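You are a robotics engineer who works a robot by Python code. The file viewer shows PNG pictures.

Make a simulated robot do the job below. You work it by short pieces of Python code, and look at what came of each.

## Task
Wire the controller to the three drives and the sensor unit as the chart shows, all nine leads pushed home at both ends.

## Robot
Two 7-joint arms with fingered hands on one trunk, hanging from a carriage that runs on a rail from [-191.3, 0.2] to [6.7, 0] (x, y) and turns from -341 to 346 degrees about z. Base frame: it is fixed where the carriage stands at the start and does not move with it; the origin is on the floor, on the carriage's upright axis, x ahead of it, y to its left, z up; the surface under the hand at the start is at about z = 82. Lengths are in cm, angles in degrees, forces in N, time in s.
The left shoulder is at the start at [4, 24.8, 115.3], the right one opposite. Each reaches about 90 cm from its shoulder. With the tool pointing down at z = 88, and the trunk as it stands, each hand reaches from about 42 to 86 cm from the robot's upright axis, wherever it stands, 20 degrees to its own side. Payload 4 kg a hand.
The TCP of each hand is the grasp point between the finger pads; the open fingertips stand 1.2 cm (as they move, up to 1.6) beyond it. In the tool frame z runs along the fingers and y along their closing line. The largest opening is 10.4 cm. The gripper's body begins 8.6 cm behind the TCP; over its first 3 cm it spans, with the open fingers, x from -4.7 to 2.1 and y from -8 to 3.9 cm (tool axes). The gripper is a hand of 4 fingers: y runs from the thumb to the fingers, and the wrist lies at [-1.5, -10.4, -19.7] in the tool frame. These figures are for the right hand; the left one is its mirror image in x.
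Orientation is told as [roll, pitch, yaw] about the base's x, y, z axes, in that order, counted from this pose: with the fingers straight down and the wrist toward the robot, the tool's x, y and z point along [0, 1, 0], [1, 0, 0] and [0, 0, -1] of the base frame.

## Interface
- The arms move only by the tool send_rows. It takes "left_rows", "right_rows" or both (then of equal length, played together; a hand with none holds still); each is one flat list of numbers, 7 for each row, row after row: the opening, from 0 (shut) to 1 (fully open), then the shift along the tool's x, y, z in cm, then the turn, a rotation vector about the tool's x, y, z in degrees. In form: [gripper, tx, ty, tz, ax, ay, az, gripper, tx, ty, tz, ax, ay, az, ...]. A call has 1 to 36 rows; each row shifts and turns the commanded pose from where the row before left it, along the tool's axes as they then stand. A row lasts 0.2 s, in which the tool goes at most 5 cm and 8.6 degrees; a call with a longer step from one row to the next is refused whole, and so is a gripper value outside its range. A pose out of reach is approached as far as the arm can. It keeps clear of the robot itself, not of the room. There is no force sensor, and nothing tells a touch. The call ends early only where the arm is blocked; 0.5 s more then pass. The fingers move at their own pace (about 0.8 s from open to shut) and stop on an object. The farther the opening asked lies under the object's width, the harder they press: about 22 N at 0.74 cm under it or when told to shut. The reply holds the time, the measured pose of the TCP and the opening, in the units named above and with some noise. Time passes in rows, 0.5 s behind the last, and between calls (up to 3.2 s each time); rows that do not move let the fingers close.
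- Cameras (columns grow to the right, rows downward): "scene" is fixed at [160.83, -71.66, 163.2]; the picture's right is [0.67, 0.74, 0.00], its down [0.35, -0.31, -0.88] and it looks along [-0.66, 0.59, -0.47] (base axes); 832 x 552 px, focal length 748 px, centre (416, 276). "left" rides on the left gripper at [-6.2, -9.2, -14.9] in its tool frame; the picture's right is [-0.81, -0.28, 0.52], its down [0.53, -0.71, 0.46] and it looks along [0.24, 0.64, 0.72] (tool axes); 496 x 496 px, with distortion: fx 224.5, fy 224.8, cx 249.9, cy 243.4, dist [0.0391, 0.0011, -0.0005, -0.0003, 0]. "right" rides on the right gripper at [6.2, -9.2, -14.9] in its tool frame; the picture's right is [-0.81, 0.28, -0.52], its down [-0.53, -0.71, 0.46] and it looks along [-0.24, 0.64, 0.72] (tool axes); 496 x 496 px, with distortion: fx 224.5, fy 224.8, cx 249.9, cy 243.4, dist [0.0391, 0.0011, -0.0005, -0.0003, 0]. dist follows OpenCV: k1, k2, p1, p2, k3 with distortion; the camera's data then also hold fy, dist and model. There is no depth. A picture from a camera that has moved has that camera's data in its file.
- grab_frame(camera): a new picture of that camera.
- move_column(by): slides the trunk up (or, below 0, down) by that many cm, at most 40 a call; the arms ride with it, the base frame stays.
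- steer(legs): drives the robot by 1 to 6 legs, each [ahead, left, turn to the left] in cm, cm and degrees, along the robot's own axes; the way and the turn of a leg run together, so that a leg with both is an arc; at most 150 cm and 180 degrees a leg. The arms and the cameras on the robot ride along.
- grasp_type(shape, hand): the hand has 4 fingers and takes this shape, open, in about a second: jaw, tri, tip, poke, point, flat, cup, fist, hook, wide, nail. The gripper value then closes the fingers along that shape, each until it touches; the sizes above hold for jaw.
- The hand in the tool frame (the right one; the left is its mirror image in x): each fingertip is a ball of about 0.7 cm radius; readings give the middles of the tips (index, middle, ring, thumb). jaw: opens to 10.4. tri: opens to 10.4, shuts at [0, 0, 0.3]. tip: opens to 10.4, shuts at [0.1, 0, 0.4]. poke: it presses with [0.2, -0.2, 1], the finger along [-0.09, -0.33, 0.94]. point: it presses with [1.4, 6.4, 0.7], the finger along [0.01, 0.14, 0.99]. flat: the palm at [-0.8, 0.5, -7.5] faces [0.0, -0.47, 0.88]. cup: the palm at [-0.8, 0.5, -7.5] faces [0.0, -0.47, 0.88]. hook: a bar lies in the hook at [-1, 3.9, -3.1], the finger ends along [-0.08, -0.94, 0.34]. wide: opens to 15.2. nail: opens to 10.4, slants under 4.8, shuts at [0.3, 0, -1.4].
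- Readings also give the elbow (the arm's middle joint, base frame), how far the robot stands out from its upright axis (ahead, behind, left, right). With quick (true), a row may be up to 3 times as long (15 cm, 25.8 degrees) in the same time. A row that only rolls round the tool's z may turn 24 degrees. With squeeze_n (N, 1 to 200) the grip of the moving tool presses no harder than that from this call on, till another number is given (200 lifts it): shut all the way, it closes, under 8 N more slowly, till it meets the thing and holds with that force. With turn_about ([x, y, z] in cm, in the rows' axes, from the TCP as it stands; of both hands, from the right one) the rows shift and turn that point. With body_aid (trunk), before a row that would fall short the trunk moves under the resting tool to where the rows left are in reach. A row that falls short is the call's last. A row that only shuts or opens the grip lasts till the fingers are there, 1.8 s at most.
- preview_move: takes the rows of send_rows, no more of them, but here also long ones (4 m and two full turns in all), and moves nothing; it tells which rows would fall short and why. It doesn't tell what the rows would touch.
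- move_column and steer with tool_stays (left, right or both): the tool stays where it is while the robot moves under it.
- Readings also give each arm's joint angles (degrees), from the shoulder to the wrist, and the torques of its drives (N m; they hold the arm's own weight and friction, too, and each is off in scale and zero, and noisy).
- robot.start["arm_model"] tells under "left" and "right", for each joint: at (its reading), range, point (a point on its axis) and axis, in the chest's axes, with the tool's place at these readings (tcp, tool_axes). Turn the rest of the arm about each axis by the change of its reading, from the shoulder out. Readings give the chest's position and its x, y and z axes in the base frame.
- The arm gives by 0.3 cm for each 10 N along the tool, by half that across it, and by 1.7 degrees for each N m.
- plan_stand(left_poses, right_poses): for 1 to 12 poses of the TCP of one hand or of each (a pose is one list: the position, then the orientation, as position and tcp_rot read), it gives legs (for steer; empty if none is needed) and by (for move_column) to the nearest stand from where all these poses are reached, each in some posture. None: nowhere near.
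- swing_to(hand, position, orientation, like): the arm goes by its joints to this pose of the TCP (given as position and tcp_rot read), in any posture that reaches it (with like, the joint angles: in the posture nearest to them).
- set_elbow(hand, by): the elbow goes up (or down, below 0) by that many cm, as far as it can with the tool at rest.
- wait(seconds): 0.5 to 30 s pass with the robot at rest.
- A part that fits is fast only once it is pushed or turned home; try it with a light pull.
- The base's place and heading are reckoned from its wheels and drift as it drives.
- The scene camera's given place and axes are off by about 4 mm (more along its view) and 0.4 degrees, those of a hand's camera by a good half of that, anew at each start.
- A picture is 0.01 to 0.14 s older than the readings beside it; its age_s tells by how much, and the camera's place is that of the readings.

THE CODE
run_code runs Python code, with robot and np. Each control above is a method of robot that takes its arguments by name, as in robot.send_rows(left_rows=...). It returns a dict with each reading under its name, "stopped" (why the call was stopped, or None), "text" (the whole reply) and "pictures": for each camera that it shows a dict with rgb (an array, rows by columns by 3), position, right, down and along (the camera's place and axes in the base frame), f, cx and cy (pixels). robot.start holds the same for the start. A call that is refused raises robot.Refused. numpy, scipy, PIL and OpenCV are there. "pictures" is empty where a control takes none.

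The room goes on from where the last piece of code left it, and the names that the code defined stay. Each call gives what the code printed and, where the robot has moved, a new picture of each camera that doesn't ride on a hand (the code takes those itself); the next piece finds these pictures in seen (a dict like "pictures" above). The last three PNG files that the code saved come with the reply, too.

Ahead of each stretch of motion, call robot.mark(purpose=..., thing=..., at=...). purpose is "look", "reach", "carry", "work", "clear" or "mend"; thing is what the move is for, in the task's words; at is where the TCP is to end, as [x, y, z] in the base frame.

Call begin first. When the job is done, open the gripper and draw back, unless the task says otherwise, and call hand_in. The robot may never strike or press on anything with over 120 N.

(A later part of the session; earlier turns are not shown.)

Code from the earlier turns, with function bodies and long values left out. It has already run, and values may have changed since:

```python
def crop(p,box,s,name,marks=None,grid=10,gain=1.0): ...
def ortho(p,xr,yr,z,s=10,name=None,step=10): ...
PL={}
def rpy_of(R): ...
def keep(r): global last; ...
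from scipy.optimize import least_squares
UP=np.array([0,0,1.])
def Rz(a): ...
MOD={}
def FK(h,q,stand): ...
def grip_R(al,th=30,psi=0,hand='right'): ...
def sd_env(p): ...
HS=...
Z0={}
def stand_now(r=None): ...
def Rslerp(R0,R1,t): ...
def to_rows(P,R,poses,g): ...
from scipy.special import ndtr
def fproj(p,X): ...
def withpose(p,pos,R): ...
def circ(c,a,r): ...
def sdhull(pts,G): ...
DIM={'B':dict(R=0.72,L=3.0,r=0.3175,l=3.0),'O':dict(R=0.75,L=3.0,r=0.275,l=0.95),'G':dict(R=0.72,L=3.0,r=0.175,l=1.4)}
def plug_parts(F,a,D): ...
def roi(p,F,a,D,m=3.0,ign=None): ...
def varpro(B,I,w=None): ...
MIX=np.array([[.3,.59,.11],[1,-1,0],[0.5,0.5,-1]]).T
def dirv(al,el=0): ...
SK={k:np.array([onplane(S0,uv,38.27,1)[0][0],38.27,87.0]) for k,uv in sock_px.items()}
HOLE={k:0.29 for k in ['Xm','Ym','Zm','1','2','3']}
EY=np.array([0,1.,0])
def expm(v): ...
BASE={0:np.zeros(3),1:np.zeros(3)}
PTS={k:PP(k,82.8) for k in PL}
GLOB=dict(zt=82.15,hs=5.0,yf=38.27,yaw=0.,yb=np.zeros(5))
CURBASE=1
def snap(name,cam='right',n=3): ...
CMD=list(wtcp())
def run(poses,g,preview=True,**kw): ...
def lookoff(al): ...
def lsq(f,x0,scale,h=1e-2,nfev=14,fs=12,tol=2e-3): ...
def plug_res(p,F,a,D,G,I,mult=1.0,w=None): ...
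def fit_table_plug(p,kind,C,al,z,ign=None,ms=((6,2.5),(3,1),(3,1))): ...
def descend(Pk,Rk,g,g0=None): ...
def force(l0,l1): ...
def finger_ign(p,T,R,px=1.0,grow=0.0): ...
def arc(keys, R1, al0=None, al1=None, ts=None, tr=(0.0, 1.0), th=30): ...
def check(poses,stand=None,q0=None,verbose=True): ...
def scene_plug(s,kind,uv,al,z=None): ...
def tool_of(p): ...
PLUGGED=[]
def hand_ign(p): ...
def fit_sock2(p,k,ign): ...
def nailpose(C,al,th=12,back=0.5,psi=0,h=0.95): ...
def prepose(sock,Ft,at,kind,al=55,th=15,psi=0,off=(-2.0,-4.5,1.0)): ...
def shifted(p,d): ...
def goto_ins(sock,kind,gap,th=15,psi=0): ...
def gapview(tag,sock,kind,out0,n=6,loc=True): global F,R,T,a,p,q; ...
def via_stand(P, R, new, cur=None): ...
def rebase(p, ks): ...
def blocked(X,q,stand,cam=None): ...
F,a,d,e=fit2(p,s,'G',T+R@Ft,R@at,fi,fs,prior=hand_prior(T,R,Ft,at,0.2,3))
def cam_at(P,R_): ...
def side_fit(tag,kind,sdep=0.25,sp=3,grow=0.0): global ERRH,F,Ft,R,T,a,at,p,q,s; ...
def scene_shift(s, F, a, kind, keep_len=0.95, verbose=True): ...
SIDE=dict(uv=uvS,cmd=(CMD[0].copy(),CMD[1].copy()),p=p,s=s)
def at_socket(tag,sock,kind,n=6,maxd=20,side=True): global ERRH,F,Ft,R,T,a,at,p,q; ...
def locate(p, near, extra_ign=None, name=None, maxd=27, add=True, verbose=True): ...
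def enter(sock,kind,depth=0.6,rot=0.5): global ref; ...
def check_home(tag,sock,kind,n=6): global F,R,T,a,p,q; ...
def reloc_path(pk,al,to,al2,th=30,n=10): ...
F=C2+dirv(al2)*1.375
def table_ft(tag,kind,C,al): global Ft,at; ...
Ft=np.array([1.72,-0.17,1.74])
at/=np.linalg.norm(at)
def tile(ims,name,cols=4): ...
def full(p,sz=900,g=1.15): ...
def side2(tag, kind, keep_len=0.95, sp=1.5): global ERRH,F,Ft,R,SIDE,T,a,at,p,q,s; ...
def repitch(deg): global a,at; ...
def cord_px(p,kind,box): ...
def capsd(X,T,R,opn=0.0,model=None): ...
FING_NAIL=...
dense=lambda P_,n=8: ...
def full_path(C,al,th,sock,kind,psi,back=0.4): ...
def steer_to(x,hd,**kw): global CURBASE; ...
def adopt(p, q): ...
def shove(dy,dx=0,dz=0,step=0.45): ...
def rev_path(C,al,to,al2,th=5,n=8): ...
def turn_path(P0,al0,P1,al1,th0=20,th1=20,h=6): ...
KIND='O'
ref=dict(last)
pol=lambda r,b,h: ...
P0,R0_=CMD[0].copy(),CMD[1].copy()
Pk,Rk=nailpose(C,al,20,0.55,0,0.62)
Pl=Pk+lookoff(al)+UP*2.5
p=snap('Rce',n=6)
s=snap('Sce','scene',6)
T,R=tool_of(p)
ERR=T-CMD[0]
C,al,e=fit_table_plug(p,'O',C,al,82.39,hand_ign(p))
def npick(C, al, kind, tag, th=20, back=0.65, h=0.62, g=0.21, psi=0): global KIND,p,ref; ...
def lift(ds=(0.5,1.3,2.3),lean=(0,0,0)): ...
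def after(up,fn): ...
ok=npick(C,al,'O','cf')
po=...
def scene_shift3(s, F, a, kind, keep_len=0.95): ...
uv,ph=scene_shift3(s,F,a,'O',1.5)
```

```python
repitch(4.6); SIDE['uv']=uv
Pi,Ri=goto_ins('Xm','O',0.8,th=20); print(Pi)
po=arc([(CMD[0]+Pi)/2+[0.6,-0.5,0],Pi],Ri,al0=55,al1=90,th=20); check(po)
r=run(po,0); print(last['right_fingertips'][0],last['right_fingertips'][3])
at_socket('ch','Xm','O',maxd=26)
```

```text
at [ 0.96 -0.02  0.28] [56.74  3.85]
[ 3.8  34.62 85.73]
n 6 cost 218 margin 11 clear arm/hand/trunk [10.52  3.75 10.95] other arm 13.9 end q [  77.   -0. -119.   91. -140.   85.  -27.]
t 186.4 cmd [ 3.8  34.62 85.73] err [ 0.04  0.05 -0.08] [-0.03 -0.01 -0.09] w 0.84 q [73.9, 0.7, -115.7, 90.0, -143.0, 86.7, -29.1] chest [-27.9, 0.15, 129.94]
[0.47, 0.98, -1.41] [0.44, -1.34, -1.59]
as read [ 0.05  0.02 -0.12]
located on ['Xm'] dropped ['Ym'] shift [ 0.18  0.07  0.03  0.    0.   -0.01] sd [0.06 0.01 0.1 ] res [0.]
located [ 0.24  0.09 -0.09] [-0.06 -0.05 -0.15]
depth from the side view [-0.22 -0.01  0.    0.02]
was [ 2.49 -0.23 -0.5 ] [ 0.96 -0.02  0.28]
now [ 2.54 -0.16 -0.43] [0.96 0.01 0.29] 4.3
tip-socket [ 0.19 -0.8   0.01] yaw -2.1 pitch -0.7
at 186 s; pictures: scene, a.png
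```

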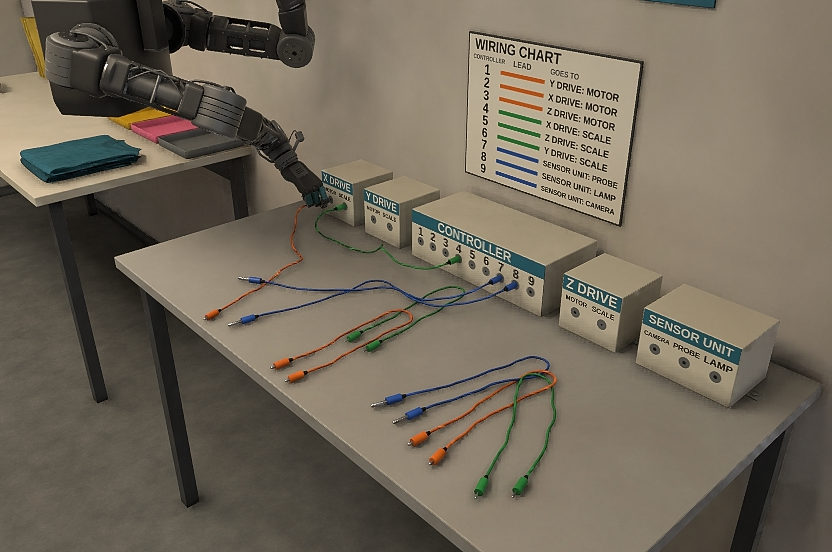

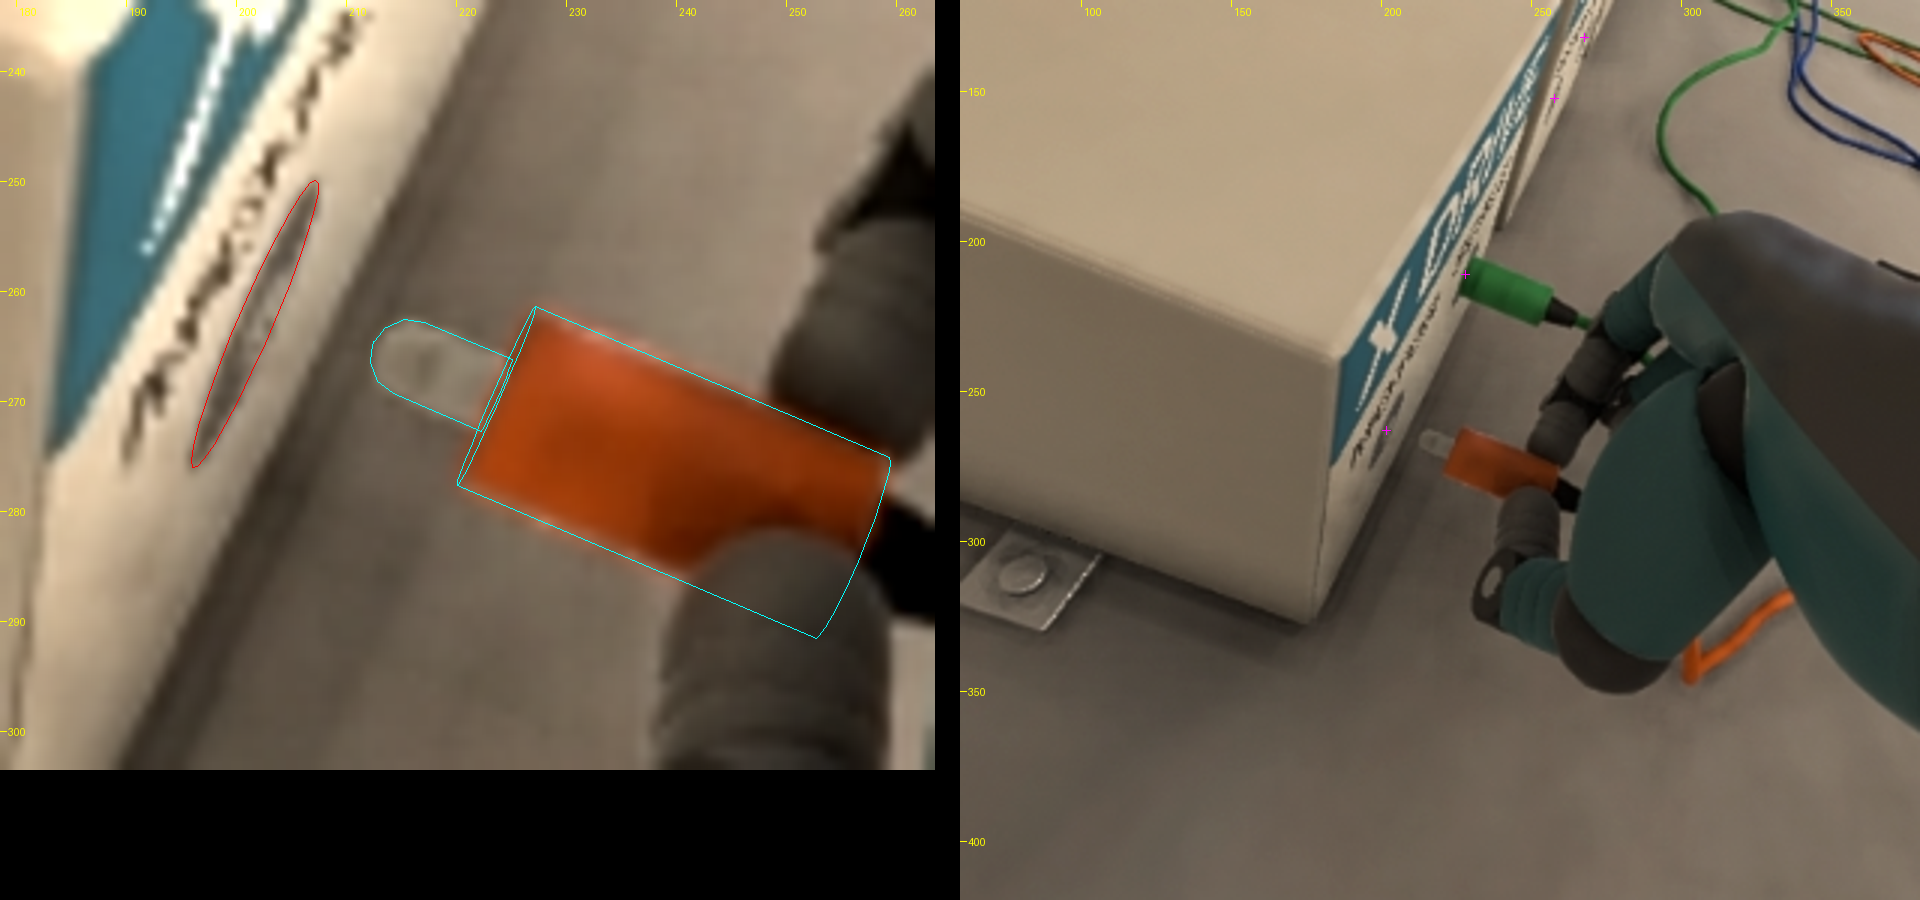

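```python
KINDOF=lambda k:{0.29:'O',0.19:'G',0.33:'B'}[HOLE[k]]
def fit_seated(p,k,ign):
    D=DIM[KINDOF(k)]; v=SK[k]-p['position']; v/=np.linalg.norm(v); u=np.cross(v,EY); u/=np.linalg.norm(u); w=np.cross(u,v); x=np.zeros(2); Fk=lambda x:SK[k]+u*x[0]+w*x[1]
    for m,sm in ((4,2),(2.5,1),(2.5,1)):
        G,I=roi(p,Fk(x),EY,D,m,ign); e=fproj(p,[Fk(x),Fk(x)-EY*D['L']]); d=e[1]-e[0]; kk=(sdhull(fproj(p,plug_parts(Fk(x),EY,D)['body']),G)<m)&((G-e[0])@d/(d@d)>0.3); G,I=G[kk],I[kk]@MIX
        if len(G)<60: return None
        x,r=lsq(lambda x:plug_res(p,Fk(x),EY,D,G,I,sm,np.full(len(G),0.7)),x,[1,1])
    return fproj(p,Fk(x)-EY*1.8)[0],np.sqrt((r.fun**2).mean())
def locate(p,near,extra_ign=None,name=None,maxd=27,add=True,verbose=True,skip=()):
    # pose of the hand camera from the free sockets and the seated plugs in view
    obs=[]; hi=hand_ign(p)
    ign=hi if extra_ign is None else (lambda G: hi(G)|extra_ign(G))
    for k in SK:
        if abs(SK[k][0]-SK[near][0])>maxd or k in skip: continue
        if ((SK[k]-p['position'])@p['R'])[2]<4 or SK[k][1]-p['position'][1]<0.6: continue
        ring=fproj(p,circ(SK[k],EY,1.1))
        if ring.min()<2 or ring.max()>493: continue
        if any(np.linalg.norm(np.cross(SK[j]-EY*t-p['position'],(SK[k]-p['position'])/np.linalg.norm(SK[k]-p['position'])))<1.2 for j in PLUGGED if j!=k for t in(0.3,1.5,2.7)): continue
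        try:
            if k in PLUGGED:
                body=fproj(p,plug_parts(SK[k],EY,DIM['G'])['body'])
                if k==near or body.max()>492 or ign(body).mean()>0.25: continue
                o=fit_seated(p,k,ign)
                if o and o[1]<9: obs.append((k+'*',o[0],SK[k]-EY*1.8,0.25))
            elif ign(ring).mean()<=0.35:
                x,e=fit_sock2(p,k,ign)
                if e<12: obs.append((k,x,SK[k],0.1))
        except Exception as ex: continue
    pos,R=p['position'],p['R']; T0=tool_of(p)[0]
    if not obs: print('no socket in view'); return p
    def cam(d): Rd=expm(np.radians(d[3:])); return withpose(p,T0+Rd@(pos-T0)+d[:3],Rd@R)
    drop=[]
    while True:
        X=np.array([o[2] for o in obs]); U=np.array([o[1] for o in obs]); sg=np.array([[o[3]] for o in obs])+0.012*np.abs(X[:,:1]-SK[near][0])
        r=least_squares(lambda d:np.r_[((fproj(cam(d),X)-U)/sg).ravel(),d[:3]/[0.2,0.15,0.1],d[3:5]/0.08,d[5]/0.2],np.zeros(6),loss='soft_l1',f_scale=2)
        q=cam(r.x); res=np.abs(fproj(q,X)-U).max(1)
        if res.max()>0.9 and len(obs)>1: drop.append(obs.pop(res.argmax())[0])
        else: break
    cov=np.linalg.inv(r.jac.T@r.jac)
    if verbose: print('located on',[o[0] for o in obs],'dropped',drop,'shift',r.x,'sd',np.sqrt(np.diag(cov))[:3].round(3),'res',res.round(2))
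    return q
at_socket('ci','Xm','O',maxd=26,n=10)
```

```text
as read [ 0.05  0.02 -0.12]
located on ['Xm', 'Xs*'] dropped ['Ym', 'Ys'] shift [ 0.17  0.07  0.07  0.   -0.01  0.05] sd [0.05 0.01 0.07] res [0.01 0.21]
located [ 0.22  0.09 -0.05] [-0.06 -0.06 -0.09]
depth from the side view [-0.18 -0.    0.01  0.02]
was [ 2.48 -0.21 -0.47] [0.96 0.01 0.29]
now [ 2.53 -0.15 -0.41] [0.96 0.02 0.29] 4.4
tip-socket [ 0.19 -0.81  0.01] yaw -2.3 pitch -1.2
at 186 s; pictures: a.png
```

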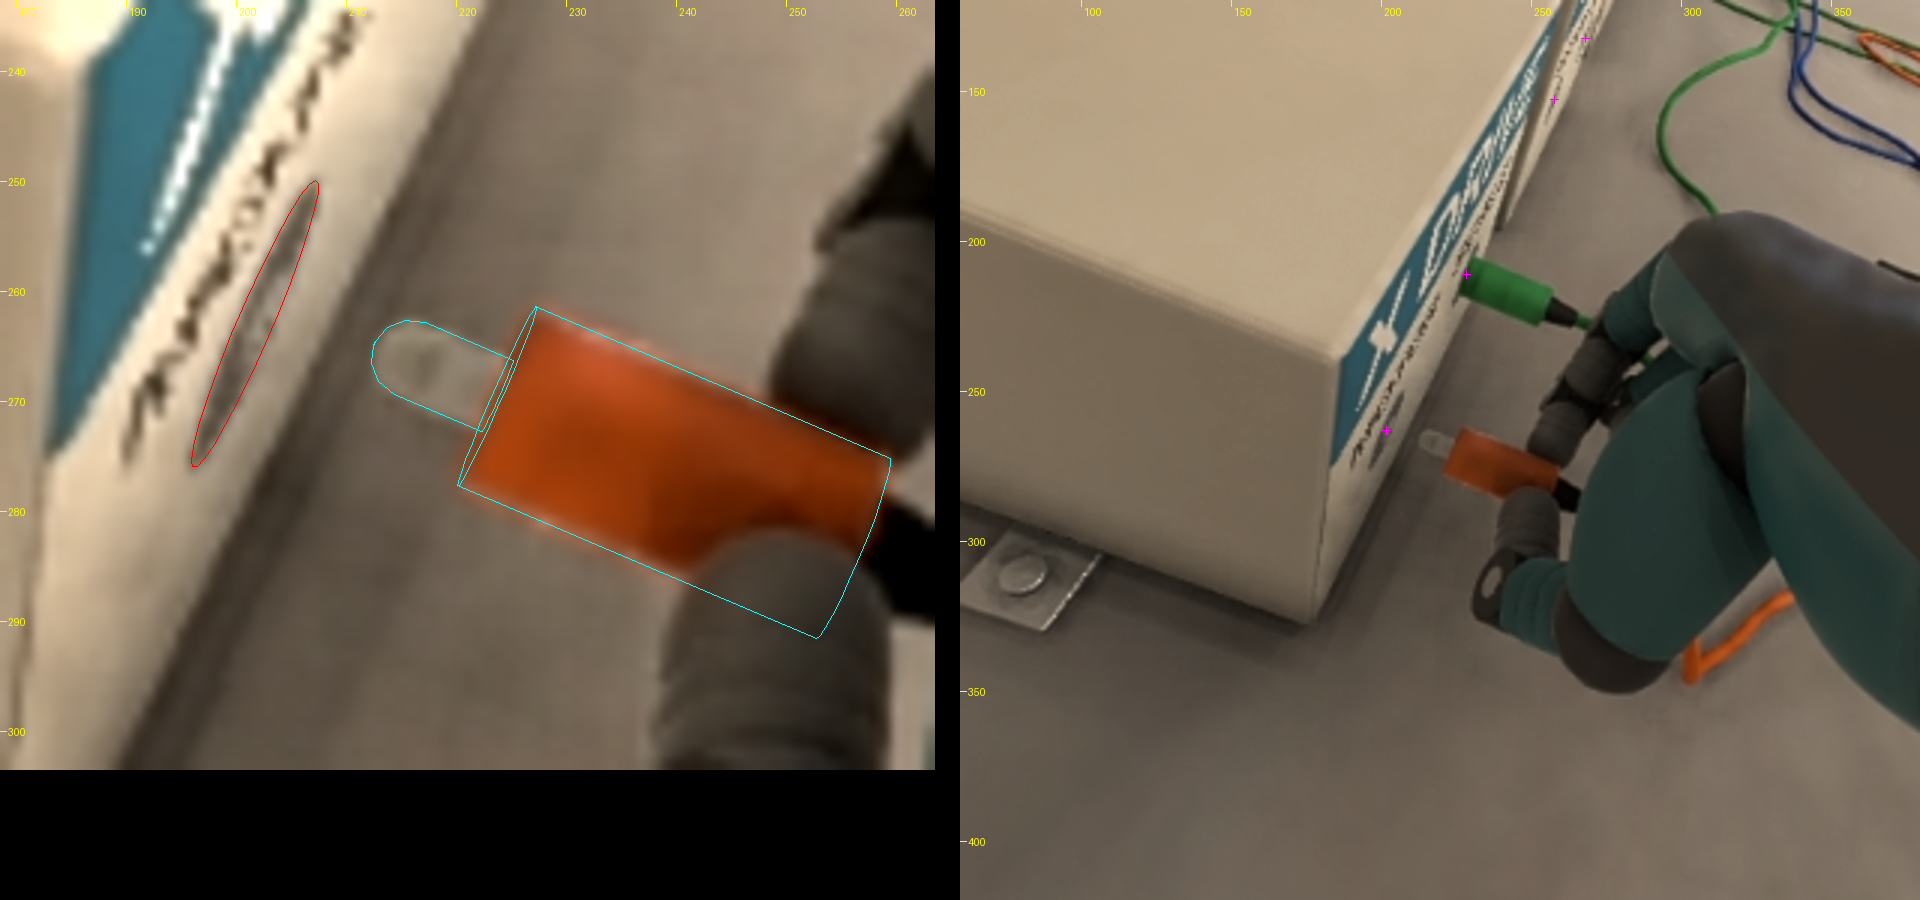

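```python
robot.mark(purpose='work',thing='orange lead, push the plug into the X drive motor socket',at=[3.7,36.4,85.7])
f=enter('Xm','O',depth=0.5,rot=0.5)
if f[1]>-5.5: f=shove(1.3,-0.28,0.1)
gapview('cj','Xm','O',0.2)
```

```text
t 187.7 cmd [ 3.68 35.94 85.68] err [-0.02 -0.07  0.04] [ 0.08 -0.22 -0.26] w 0.84 q [73.8, -0.5, -115.7, 88.0, -143.4, 85.2, -30.0] chest [-27.9, 0.1, 129.94]
F [ 0.68 -4.56  0.51] [[0.56, 1.01, -1.41], [-0.89, -0.25, -5.93], [-2.46, -0.4, -6.57], [0.28, -1.22, -1.59]]
t 189.0 cmd [ 3.4  37.24 85.78] err [ 0.28 -0.62 -0.27] [-0.02 -0.12 -0.36] w 0.7 q [72.0, -1.3, -113.3, 85.7, -144.6, 85.9, -32.2] chest [-27.74, -0.17, 129.89]
   F [  2.23 -10.89   0.73] tips [0.38, 0.86, -1.37] [0.21, -1.29, -1.59]
camera before the face 0.25 T-CMD [ 0.17 -0.46 -0.2 ] out, yaw, pitch [  0.04 -10.33   0.99]
at 189 s; pictures: scene, a.png
```

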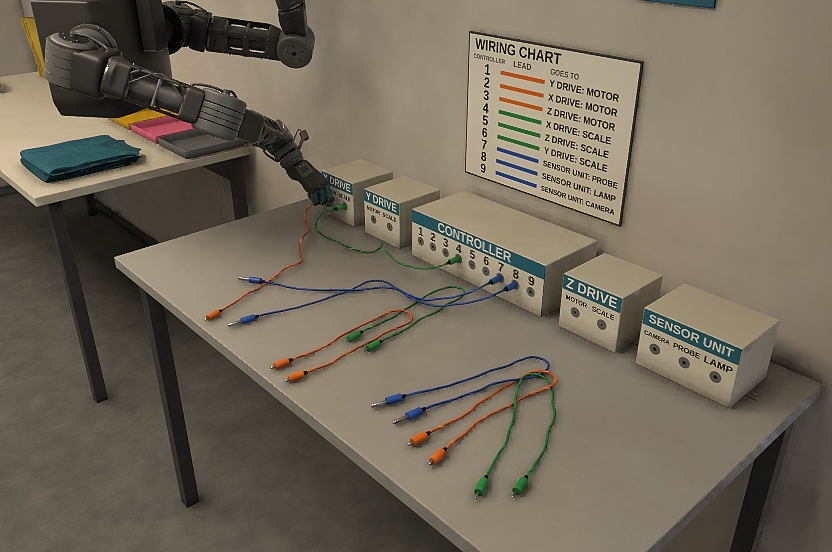

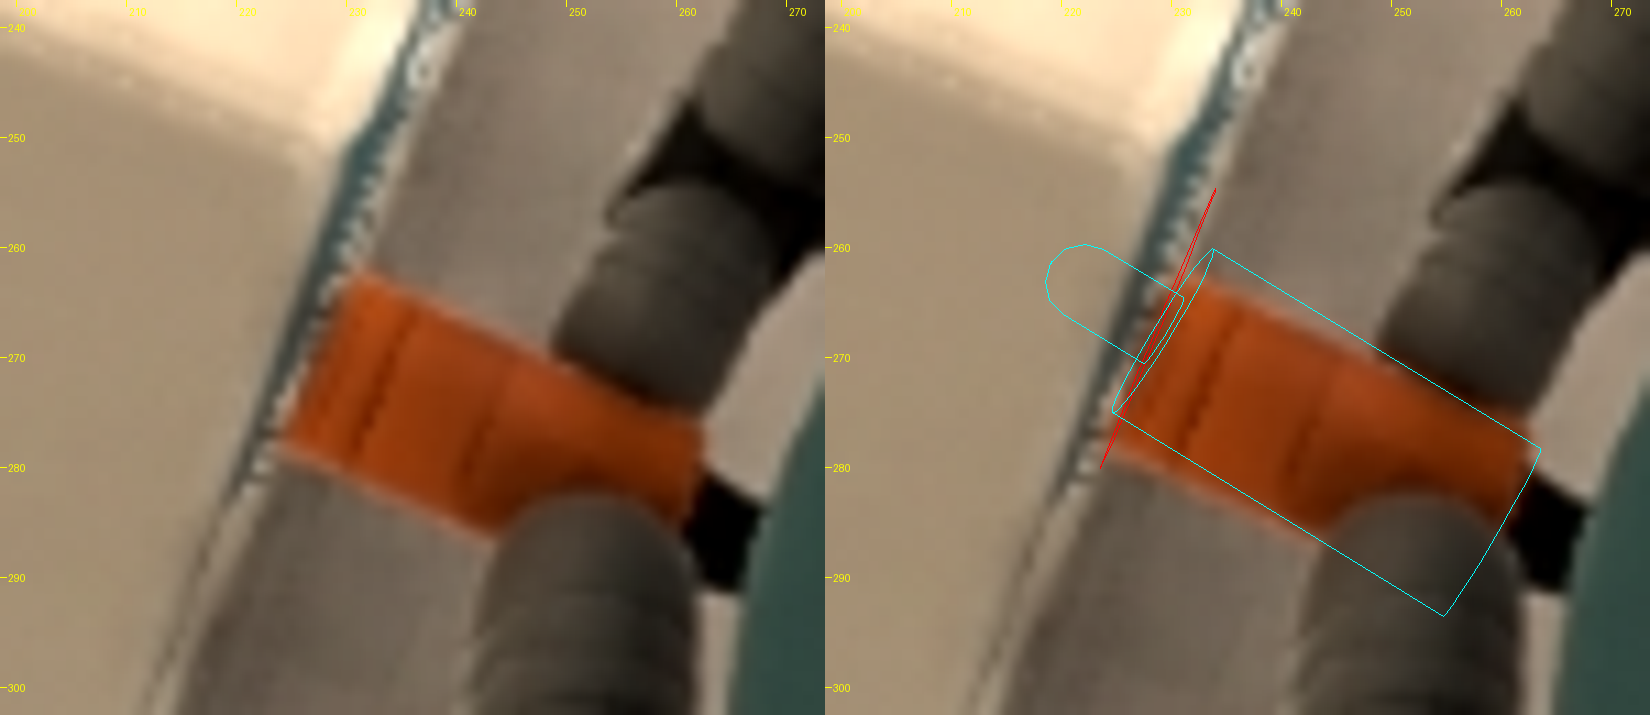

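```python
f=shove(0.35,0.08,-0.03); f=shove(-1.25,0.2,-0.05,step=0.7)
def let_go(tag,sock,kind,thing,g=0.22,d=(0,-3.5,2.4)):
    P0,R0_=CMD[0].copy(),CMD[1].copy(); d=np.array(d,float)
    robot.mark(purpose='clear',thing=thing,at=[float(v) for v in P0+d])
    run([(P0,R0_),(P0+d*[0.35,0.35,0.45],R0_),(P0+d,R0_)],g); o=check_home(tag,sock,kind)
    if o<0.07 and sock not in PLUGGED: PLUGGED.append(sock)
    return o
if f[1]>1.0: let_go('ck','Xm','O','orange lead, plug in the X drive motor socket')
else: gapview('ck','Xm','O',0.1)
```

```text
t 189.7 cmd [ 3.48 37.59 85.75] err [ 0.26 -0.69 -0.16] [-0.12 -0.12 -0.46] w 0.71 q [70.4, -1.0, -111.7, 85.0, -146.1, 86.5, -33.7] chest [-27.88, -0.27, 130.09]
   F [  1.71 -16.56   2.32] tips [0.39, 0.93, -1.48] [0.16, -1.07, -1.63]
t 191.0 cmd [ 3.68 36.34 85.7 ] err [0.06 0.03 0.07] [ 0.08 -0.12 -0.16] w 0.68 q [70.7, 0.2, -112.1, 86.9, -146.5, 86.7, -33.1] chest [-27.77, 0.11, 130.15]
   F [0.38 0.98 1.25] tips [0.53, 0.91, -1.38] [0.46, -1.41, -1.5]
camera before the face 0.55 T-CMD [ 0.1   0.22 -0.05] out, yaw, pitch [-0.04 -5.92  2.12]
at 191 s; pictures: scene, a.png
```

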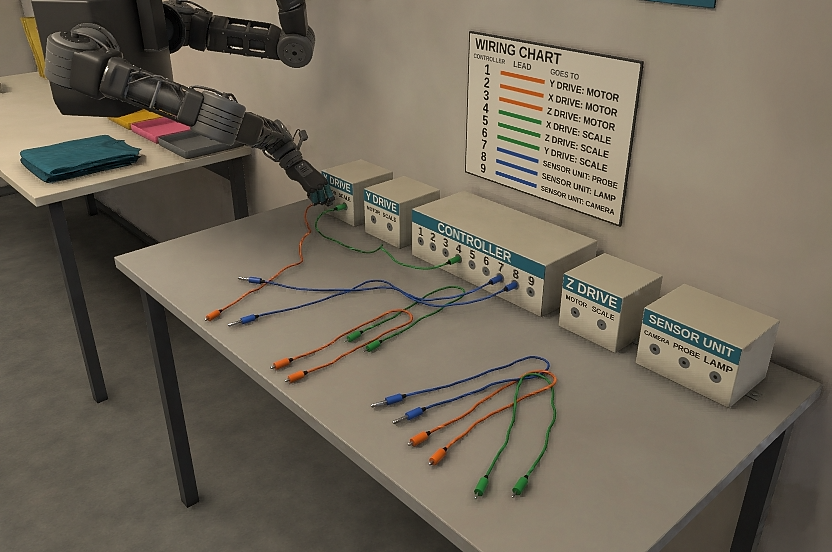

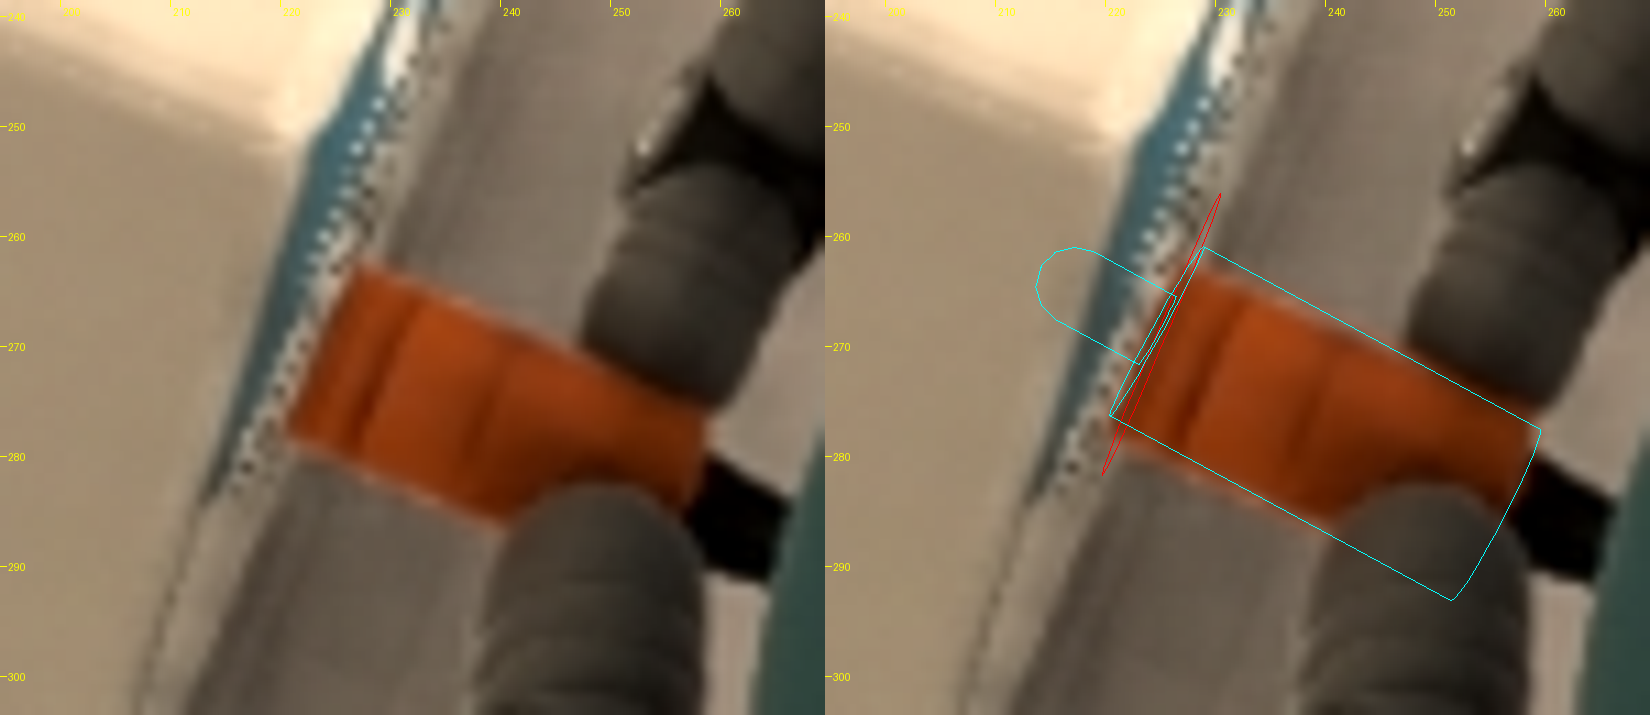

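```python
f=shove(-0.22); let_go('cl','Xm','O','orange lead, plug in the X drive motor socket')
```

```text
t 191.8 cmd [ 3.68 36.12 85.7 ] err [-0.07  0.39 -0.04] [ 0.18 -0.12 -0.16] w 0.63 q [70.7, 0.4, -112.2, 87.3, -146.6, 86.8, -32.9] chest [-27.89, 0.08, 129.97]
   F [ 1.07  6.04 -0.82] tips [0.48, 0.77, -1.43] [0.5, -1.38, -1.49]
t 194.2 cmd [ 3.68 32.62 88.1 ] err [ 0.15 -0.14 -0.11] [ 0.08 -0.12 -0.36] w 2.42 q [73.3, 6.1, -112.2, 98.4, -146.3, 90.9, -30.4] chest [-27.86, 0.08, 130.12]
located on ['Xs*', 'Ym'] dropped [] shift [ 0.2  -0.04  0.04  0.   -0.   -0.1 ] sd [0.09 0.04 0.08] res [0.07 0.14]
camera before the face 4.43 T-CMD [ 0.26  0.03 -0.03] out, yaw, pitch [ 0.09 -2.14  4.76]
at 194 s; pictures: scene, a.png
```

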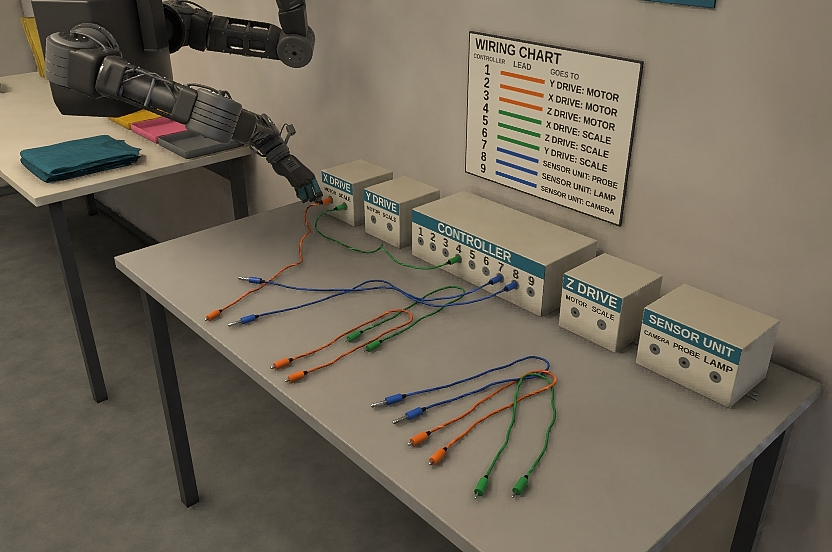

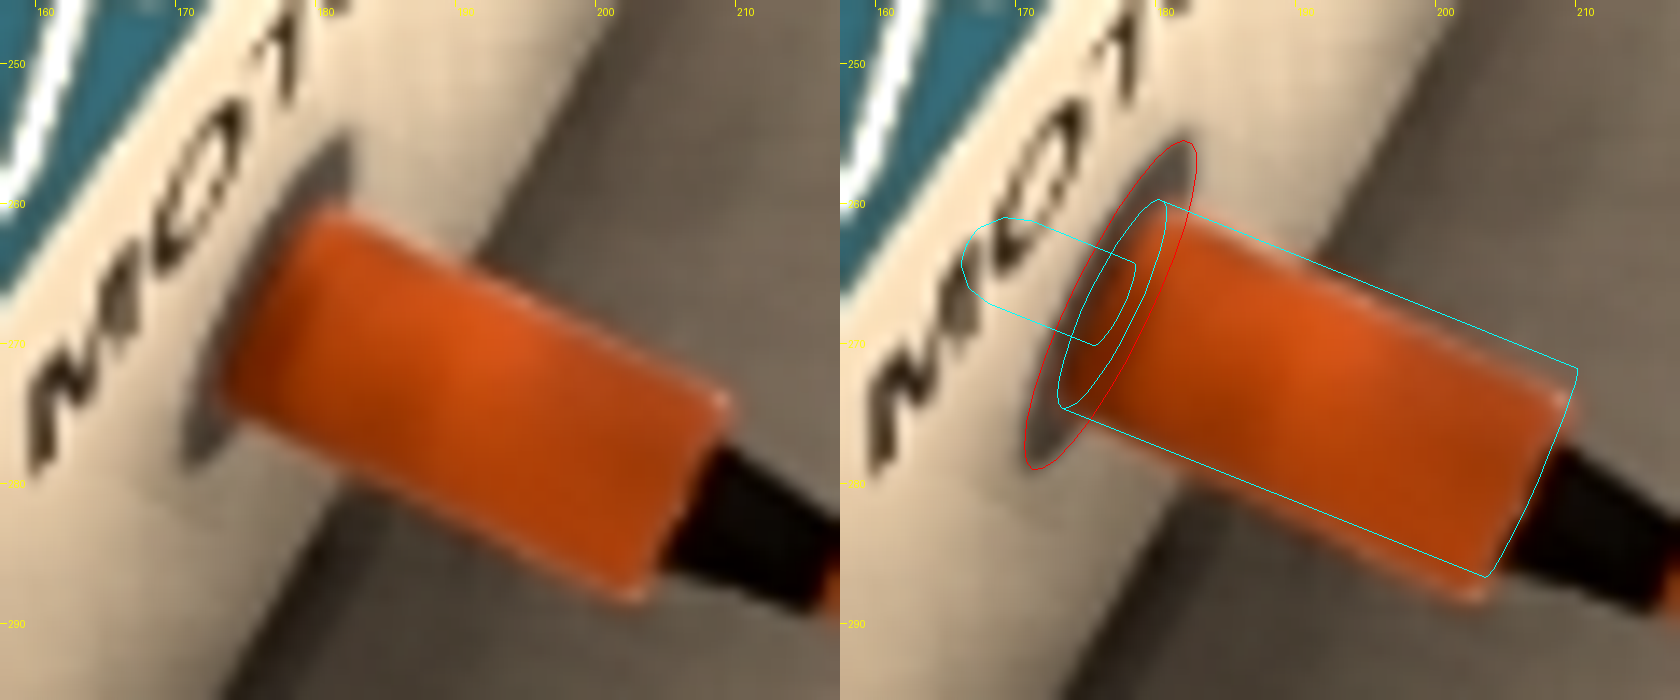

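```python
PLUGGED.append('Xm') if 'Xm' not in PLUGGED else None
m=MOD['right']; print('at',m['at']); print('rng',m['rng'].tolist()); print('pt',np.round(m['pt'],2).tolist()); print('ax',np.round(m['ax'],3).tolist()); print(m['tcp'],m['A'])
P_,A_,pts,axs=FK('right',np.zeros(7),(0,0,0)); print(P_,pts,A_.T@(pts[5]-P_),A_.T@(pts[6]-P_),A_.T@(pts[4]-P_))
print(SK['lamp'],SK['probe'],SK['cam'])
print(robot.start['text'][:3000])
```

```text
at [ 104.3    23.52  -69.1    72.94 -113.16   94.21 -135.29]
rng [[-66.0, 170.0], [-23.0, 147.0], [-147.0, 147.0], [2.0, 144.0], [-164.0, 164.0], [-115.0, 115.0], [-172.0, 172.0]]
pt [[4.0, -17.65, 0.0], [4.0, -24.83, 0.0], [12.65, -28.71, 2.21], [33.67, -35.14, 8.7], [41.9, -29.2, 14.43], [54.38, -12.42, 26.02], [57.69, -12.42, 21.63]]
ax [[0.0, -1.0, 0.0], [0.247, 0.0, -0.969], [0.888, -0.399, 0.226], [-0.369, -0.327, 0.87], [0.522, 0.702, 0.485], [-0.562, 0.711, -0.423], [0.602, 0.0, -0.799]]
[ 64.81 -10.92   6.29] [[-0.  1. -0.]
 [ 1.  0.  0.]
 [ 0. -0. -1.]]
[  0.47 -23.34 -89.63] [[  4.   -17.65   0.  ]
 [  4.   -24.83   0.  ]
 [  4.01 -24.82  -9.73]
 [  7.08 -24.82 -32.45]
 [  4.   -24.83 -43.69]
 [  4.01 -24.84 -67.6 ]
 [  4.01 -24.83 -73.1 ]] [ -1.5  -10.43 -19.73] [ -1.49  -7.13 -15.34] [ -1.49 -24.83 -38.82]
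[116.15  38.86  86.73] [110.16  38.86  86.73] [104.17  38.85  86.73]
time: 0.0
left_position: [43.92, 30.34, 110.6]
left_tcp_rot: [0.0, 0.1, 0.0]
left_gripper_width: 10.38
left_shape: jaw
left_fingertips: [[-0.63, 5.85, 0.31], [1.14, 5.95, 0.42], [2.79, 5.96, -0.02], [0.0, -5.93, 0.2]]
left_joint angles: [44.9, 52.9, -6.9, 130.8, 62.1, -115.0, 39.5]
left_joint torques: [11.94, 5.93, 5.41, 0.04, -0.48, 0.49, 0.15]
left_elbow: [20.08, 50.65, 103.27]
right_position: [64.68, -10.96, 121.5]
right_tcp_rot: [0.0, 0.0, 0.0]
right_gripper_width: 10.36
right_shape: jaw
right_fingertips: [[0.59, 5.7, 0.27], [-1.14, 5.89, 0.44], [-2.75, 5.91, -0.07], [-0.02, -5.93, 0.22]]
right_joint angles: [104.3, 23.5, -69.1, 72.9, -113.2, 94.2, -135.3]
right_joint torques: [17.74, -0.38, 6.79, -1.14, -0.39, -0.58, -0.01]
right_elbow: [33.79, -35.33, 124.03]
trunk travel left (down, up): [-27.5, 48.8]
robot x, y, heading: [-0.13, 0.09, 0.1]
stands out: [72.4, 9.4, 58.8, 43.2]
chest position: [-0.02, 0.09, 115.24]
chest axes: [[1.0, 0.0, 0.0], [0.0, 1.0, 0.0], [0.0, 0.0, 1.0]]
at 194 s; pictures: none, as the robot has not moved
```

```python
s=snap('Scm','scene',16)
C,al,e=scene_plug(s,'B',(256,280),-148); print('B1a',C,al,e); PTS['B1a']=C; PL['B1a']=(C,al)
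C_,al_,e=scene_plug(s,'O',(213,314.5),-100); print('O1a',C_,al_,e); PTS['O1a']=C_; PL['O1a']=(C_,al_)
st_=stand_now(); cor=np.array([[x,y,z] for x in(-9.4,9.4) for y in(-17.6,17.6) for z in(-15.5,)])@Rz(st_[1]).T+[st_[0],0,st_[2]]
tile([ortho(s,(0,48),(-16,32),GLOB['zt']+0.25,20,None,5),crop(s,(20,0,200,150),6,None,gain=2.2,marks=fproj(s,cor),grid=20)],'a.png',2)
```

```text
B1a [23.39  2.62 82.39] -148.26071163185276 7.245551514557244
O1a [ 31.17 -12.33  82.39] -74.36068743059593 6.363990469739019
at 194 s; pictures: a.png
```

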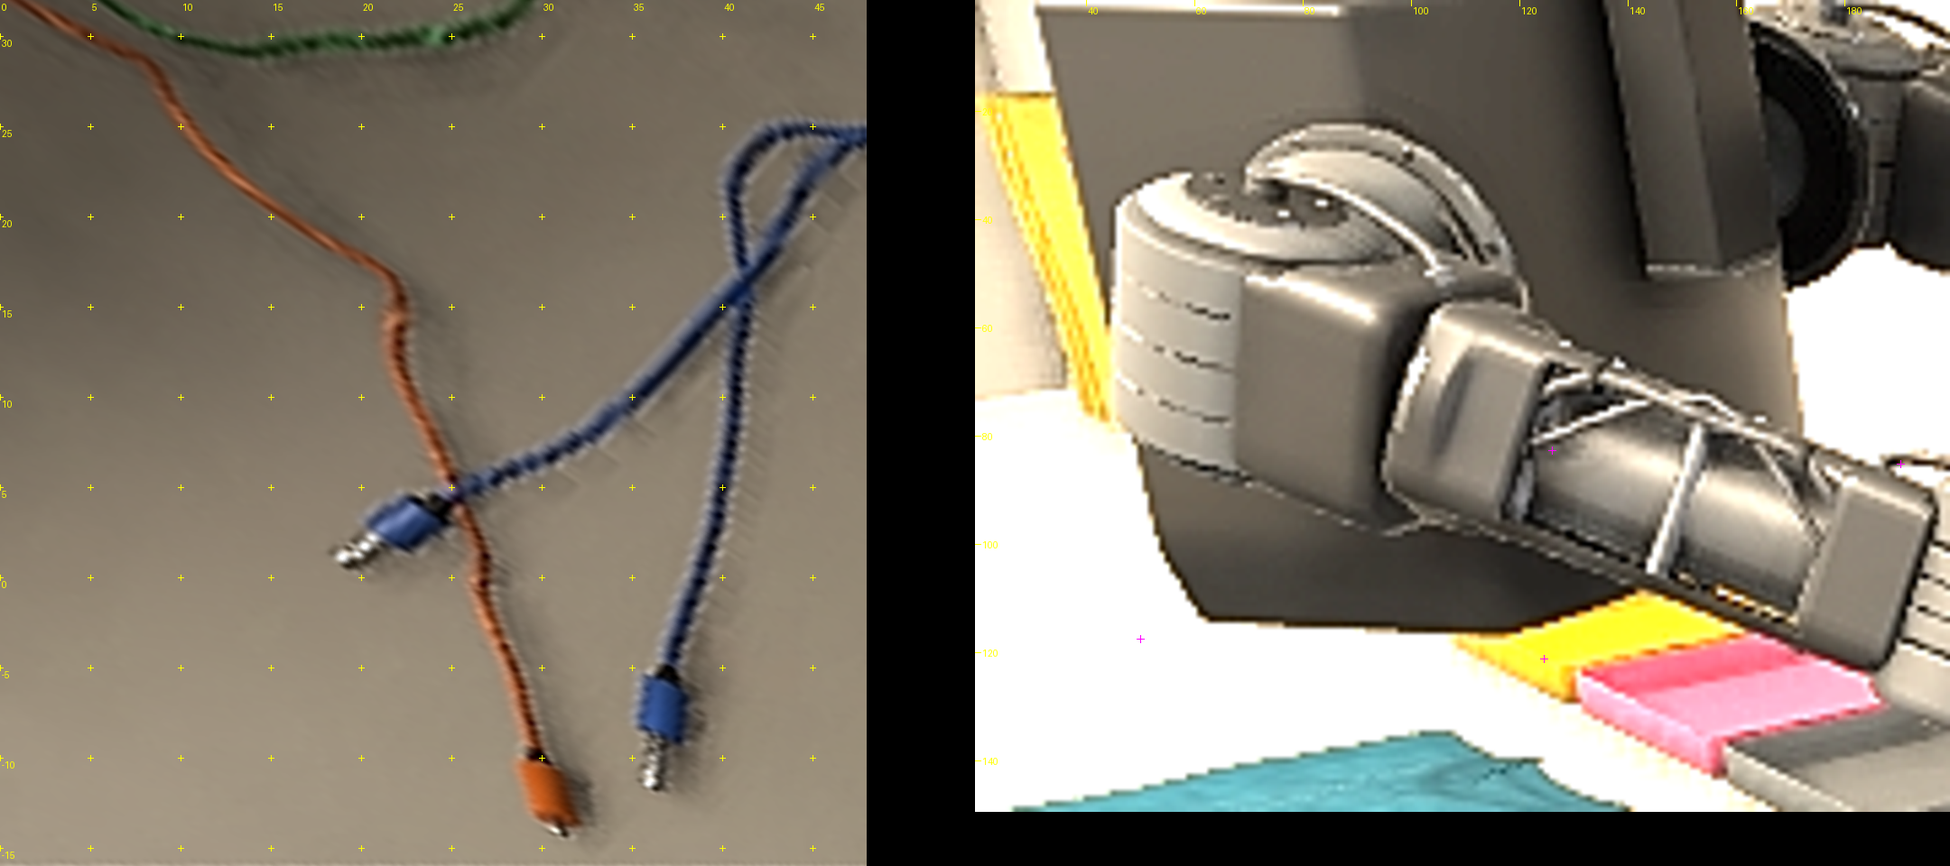

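```python
def sock_pose(sock,d,th,psi,ball,yaw=0):
    # pinch point `ball` on the socket's axis, d before the face
    R_=grip_R(90+yaw,th,psi); return SK[sock]-dirv(90+yaw)*d-R_@np.array(ball),R_
def slack(P,R,stand,h='right'):
    z=Z0[h]; Rb=Rz(stand[1]); Pl=Rb.T@(np.array(P)-[stand[0],0,stand[2]]); Rl=Rb.T@R@z['A'].T; W=Pl-Rl@(z['p']-z['W'])
    return np.linalg.norm(z['E']-z['S'])+np.linalg.norm(z['W']-z['E'])-np.linalg.norm(W-z['S'])
def hand_clear(P,R):
    S=np.vstack([np.c_[P+HS[:,:3]@R.T,HS[:,3]],np.r_[P+R@np.array([-1.5,-10.43,-19.73]),5.6]]); return sd_env(S[:,:3])-S[:,3]
for zc in (98.2,99.5):
  for ball in ([0.15,0,0.4],[0.15,0,0.7]):
    for th in (17,21,25):
        out=[]
        for d in (5.9,5.25,4.2,3.3,2.3):
            b=max((slack(*sock_pose('lamp',d,th,psi,ball),(6.55,hd,zc)),psi,hd) for psi in (50,54,58) for hd in (98,99,100)); out.append(round(b[0],2))
        print(zc,ball[2],th,out,b[1:],'camera',[hand_clear(*sock_pose('lamp',d,th,55,ball))[10].round(1) for d in (5.25,3.3,2.3)])
for psi in (20,30,40,55):
    P_,R_=sock_pose('probe',3.5,22,psi,[0.35,0,-0.95]); print('probe nail psi',psi,slack(P_,R_,(6.55,99,98.5)).round(2),hand_clear(P_,R_).round(1))
```

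```text
98.2 0.4 17 [np.float64(0.54), np.float64(0.37), np.float64(0.07), np.float64(-0.2), np.float64(-0.51)] (54, 99) camera [np.float64(1.7), np.float64(-0.2), np.float64(-1.1)]
98.2 0.4 21 [np.float64(0.39), np.float64(0.23), np.float64(-0.05), np.float64(-0.3), np.float64(-0.59)] (54, 98) camera [np.float64(2.9), np.float64(1.0), np.float64(-0.0)]
98.2 0.4 25 [np.float64(0.14), np.float64(-0.01), np.float64(-0.27), np.float64(-0.5), np.float64(-0.77)] (50, 98) camera [np.float64(4.1), np.float64(2.2), np.float64(1.2)]
98.2 0.7 17 [np.float64(0.81), np.float64(0.63), np.float64(0.33), np.float64(0.07), np.float64(-0.24)] (54, 99) camera [np.float64(1.8), np.float64(-0.2), np.float64(-1.1)]
98.2 0.7 21 [np.float64(0.66), np.float64(0.5), np.float64(0.22), np.float64(-0.03), np.float64(-0.32)] (54, 98) camera [np.float64(3.0), np.float64(1.0), np.float64(0.1)]
98.2 0.7 25 [np.float64(0.39), np.float64(0.24), np.float64(-0.01), np.float64(-0.25), np.float64(-0.52)] (54, 98) camera [np.float64(4.2), np.float64(2.3), np.float64(1.3)]
99.5 0.4 17 [np.float64(0.36), np.float64(0.18), np.float64(-0.12), np.float64(-0.38), np.float64(-0.69)] (54, 99) camera [np.float64(1.7), np.float64(-0.2), np.float64(-1.1)]
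99.5 0.4 21 [np.float64(0.21), np.float64(0.05), np.float64(-0.23), np.float64(-0.48), np.float64(-0.77)] (50, 98) camera [np.float64(2.9), np.float64(1.0), np.float64(-0.0)]
99.5 0.4 25 [np.float64(-0.03), np.float64(-0.18), np.float64(-0.44), np.float64(-0.67), np.float64(-0.94)] (50, 98) camera [np.float64(4.1), np.float64(2.2), np.float64(1.2)]
99.5 0.7 17 [np.float64(0.63), np.float64(0.45), np.float64(0.15), np.float64(-0.11), np.float64(-0.42)] (54, 99) camera [np.float64(1.8), np.float64(-0.2), np.float64(-1.1)]
99.5 0.7 21 [np.float64(0.47), np.float64(0.31), np.float64(0.03), np.float64(-0.22), np.float64(-0.51)] (54, 98) camera [np.float64(3.0), np.float64(1.0), np.float64(0.1)]
99.5 0.7 25 [np.float64(0.23), np.float64(0.08), np.float64(-0.18), np.float64(-0.41), np.float64(-0.68)] (50, 98) camera [np.float64(4.2), np.float64(2.3), np.float64(1.3)]
probe nail psi 20 1.0 [5.6 4.5 4.6 8.  4.  3.3 3.4 3.8 4.8 5.6 2.7 5.5 7.3]
probe nail psi 30 2.75 [6.  4.3 4.6 8.  4.  3.3 3.4 3.8 4.8 5.6 1.2 4.7 6.7]
probe nail psi 40 3.83 [6.2 4.1 4.6 8.  4.  3.3 3.  3.8 4.8 5.3 1.1 4.6 5.3]
probe nail psi 55 4.07 [6.4 3.8 4.6 8.  4.  3.3 2.2 3.2 4.8 2.2 1.1 4.6 0.3]
at 194 s; pictures: none, as the robot has not moved
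```

```python
print(BASE[CURBASE],last['robot x, y, heading'],last['chest position'])
for ball,d,th in (([0.15,0,0.6],6.0,18),([0.15,0,0.6],5.25,18),([0.15,0,0.6],4.0,18),([0.15,0,0.6],2.3,18),([0.15,0,2.6],5.25,18)):
    P_,R_=sock_pose('lamp',d,th,54,ball)
    try: r=robot.plan_stand(right_poses=[[float(v) for v in np.r_[P_,rpy_of(R_)]]]); print(d,ball[2],P_,rpy_of(R_),r['text'][:400].replace('\n',' | '))
    except Exception as ex: print('ex',ex)
```

```text
[ 0.07 -0.15 -0.01] [-27.82, -0.11, 38.2] [-27.86, 0.08, 130.12]
6.0 0.6 [115.72  32.53  87.03] [ 18. -54.  -0.] legs: None | by: None
5.25 0.6 [115.72  33.28  87.03] [ 18. -54.  -0.] legs: None | by: None
4.0 0.6 [115.72  34.53  87.03] [ 18. -54.  -0.] legs: None | by: None
2.3 0.6 [115.72  36.23  87.03] [ 18. -54.  -0.] legs: None | by: None
5.25 2.6 [114.18  32.66  88.15] [ 18. -54.  -0.] legs: None | by: None
at 194 s; pictures: scene
```

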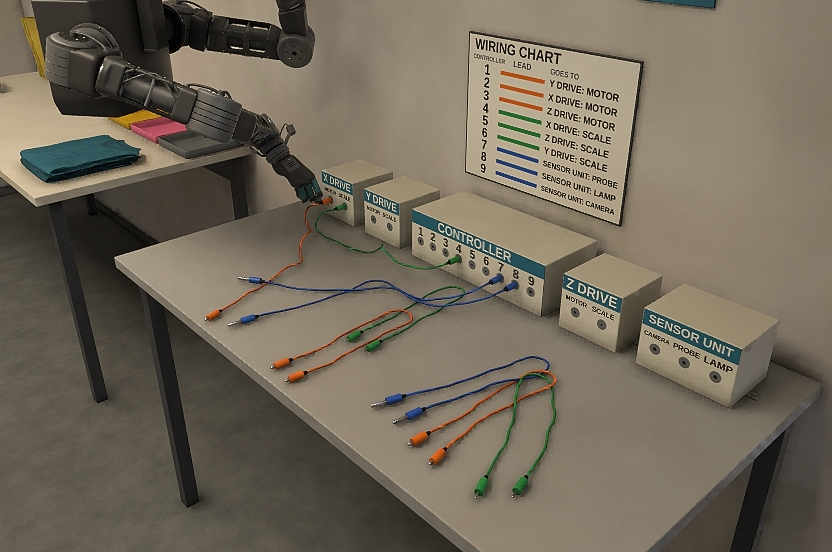

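```python
P_,R_=sock_pose('lamp',5.25,18,54,[0.15,0,0.6]); u=dirv(18)
for back in (3,4,6,8,12):
    r=robot.plan_stand(right_poses=[[float(v) for v in np.r_[P_-u*back,rpy_of(R_)]]]); print(back,r['text'][:200].replace('\n',' | '))
# the same arm posture, seen from where the robot stands now
cur=stand_now(); ST=(6.55,99,98.2); M=Rz(cur[1]-ST[1])
for ex in (-3,-1.5,-0.7,-0.3,0,0.3,0.6,1.0,2.0):
    Pv,Rv=via_stand(P_+u*ex,R_,ST); po=arc([(CMD[0]+Pv)/2+[0,0,5],Pv-M@u*4,Pv],Rv,al0=90,al1=30,th=20,tr=(0,0.85))
    rows=to_rows(CMD[0],CMD[1],po,0.22); t=robot.preview_move(right_rows=rows)['text']
    print(ex,'slack %.2f'%slack(Pv,Rv,cur),len(po),t[:330].replace('\n',' | '))
```

```text
3 legs: None | by: None
4 legs: None | by: None
6 legs: [[26.83, -21.16, 0.0], [0.0, 0.0, 60.0]] | by: -20.0
8 legs: [[26.83, -21.16, 0.0], [0.0, 0.0, 60.0]] | by: -20.0
12 legs: [[26.83, -21.16, 0.0], [0.0, 0.0, 60.0]] | by: -20.0
-3 slack 3.48 29 right hand would fall short: row 8, 9, 10, 11, 12, 13, 14, 15, 16, 18, 19, 20, 21, 22, 23, 24, 25, 26, 27, 28 (row 8: joint 4 at its end (1 is at the shoulder); short by 1.2 cm and 1.0 degrees; another posture of the arm reaches the last pose; with body_aid the robot looks for a place from which the rows are in reach) | right fing
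-1.5 slack 1.99 29 right hand would fall short: row 8, 9, 10, 11, 12, 13, 14, 15, 17, 18, 19, 20, 21, 22, 23, 24, 25, 26, 27, 28 (row 8: joint 4 at its end (1 is at the shoulder); short by 1.3 cm and 1.0 degrees; another posture of the arm reaches the last pose; with body_aid the robot looks for a place from which the rows are in reach) | right fing
-0.7 slack 1.20 29 right hand would fall short: row 8, 9, 10, 11, 12, 13, 14, 15, 17, 18, 19, 20, 21, 22, 23, 24, 25, 26, 27, 28 (row 8: joint 4 at its end (1 is at the shoulder); short by 1.3 cm and 1.0 degrees; another posture of the arm reaches the last pose; with body_aid the robot looks for a place from which the rows are in reach) | right fing
-0.3 slack 0.80 29 right hand would fall short: row 8, 9, 10, 11, 12, 13, 14, 15, 17, 18, 19, 20, 21, 22, 23, 24, 25, 26, 27, 28 (row 8: joint 4 at its end (1 is at the shoulder); short by 1.6 cm and 1.0 degrees; another posture of the arm reaches the last pose; with body_aid the robot looks for a place from which the rows are in reach) | right fing
0 slack 0.51 30 right hand would fall short: row 8, 9, 10, 11, 12, 13, 14, 15, 18, 19, 20, 21, 22, 23, 24, 25, 26, 27, 28, 29 (row 8: joint 4 at its end (1 is at the shoulder); short by 0.5 cm and 0.0 degrees; another posture of the arm reaches the last pose; with body_aid the robot looks for a place from which the rows are in reach) | right fing
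0.3 slack 0.21 30 right hand would fall short: row 8, 9, 10, 11, 12, 13, 14, 15, 17, 18, 19, 20, 21, 22, 23, 24, 25, 26, 27, 28, 29 (row 8: joint 4 at its end (1 is at the shoulder); short by 0.5 cm and 0.0 degrees; another posture of the arm reaches the last pose; with body_aid the robot looks for a place from which the rows are in reach) | right 
0.6 slack -0.09 30 right hand would fall short: row 8, 9, 10, 11, 12, 13, 14, 15, 17, 18, 19, 20, 21, 22, 23, 24, 25, 26, 27, 28, 29 (row 8: joint 4 at its end (1 is at the shoulder); short by 0.5 cm and 0.0 degrees; another posture of the arm reaches the last pose; with body_aid the robot looks for a place from which the rows are in reach) | right 
1.0 slack -0.48 30 right hand would fall short: row 8, 9, 10, 11, 12, 13, 14, 15, 17, 18, 19, 20, 21, 22, 23, 24, 25, 26, 27, 28, 29 (row 8: joint 4 at its end (1 is at the shoulder); short by 0.6 cm and 0.0 degrees; the last pose is in reach with the trunk moved by -5.0 cm; with body_aid the robot looks for a place from which the rows are in reac
2.0 slack -1.47 30 right hand would fall short: row 8, 9, 10, 11, 12, 13, 14, 15, 17, 18, 19, 20, 21, 22, 23, 24, 25, 26, 27, 28, 29 (row 8: joint 4 at its end (1 is at the shoulder); short by 0.8 cm and 0.0 degrees; no clear posture reaches the last pose from here; with body_aid the robot looks for a place from which the rows are in reach) | right
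at 194 s; pictures: scene
```

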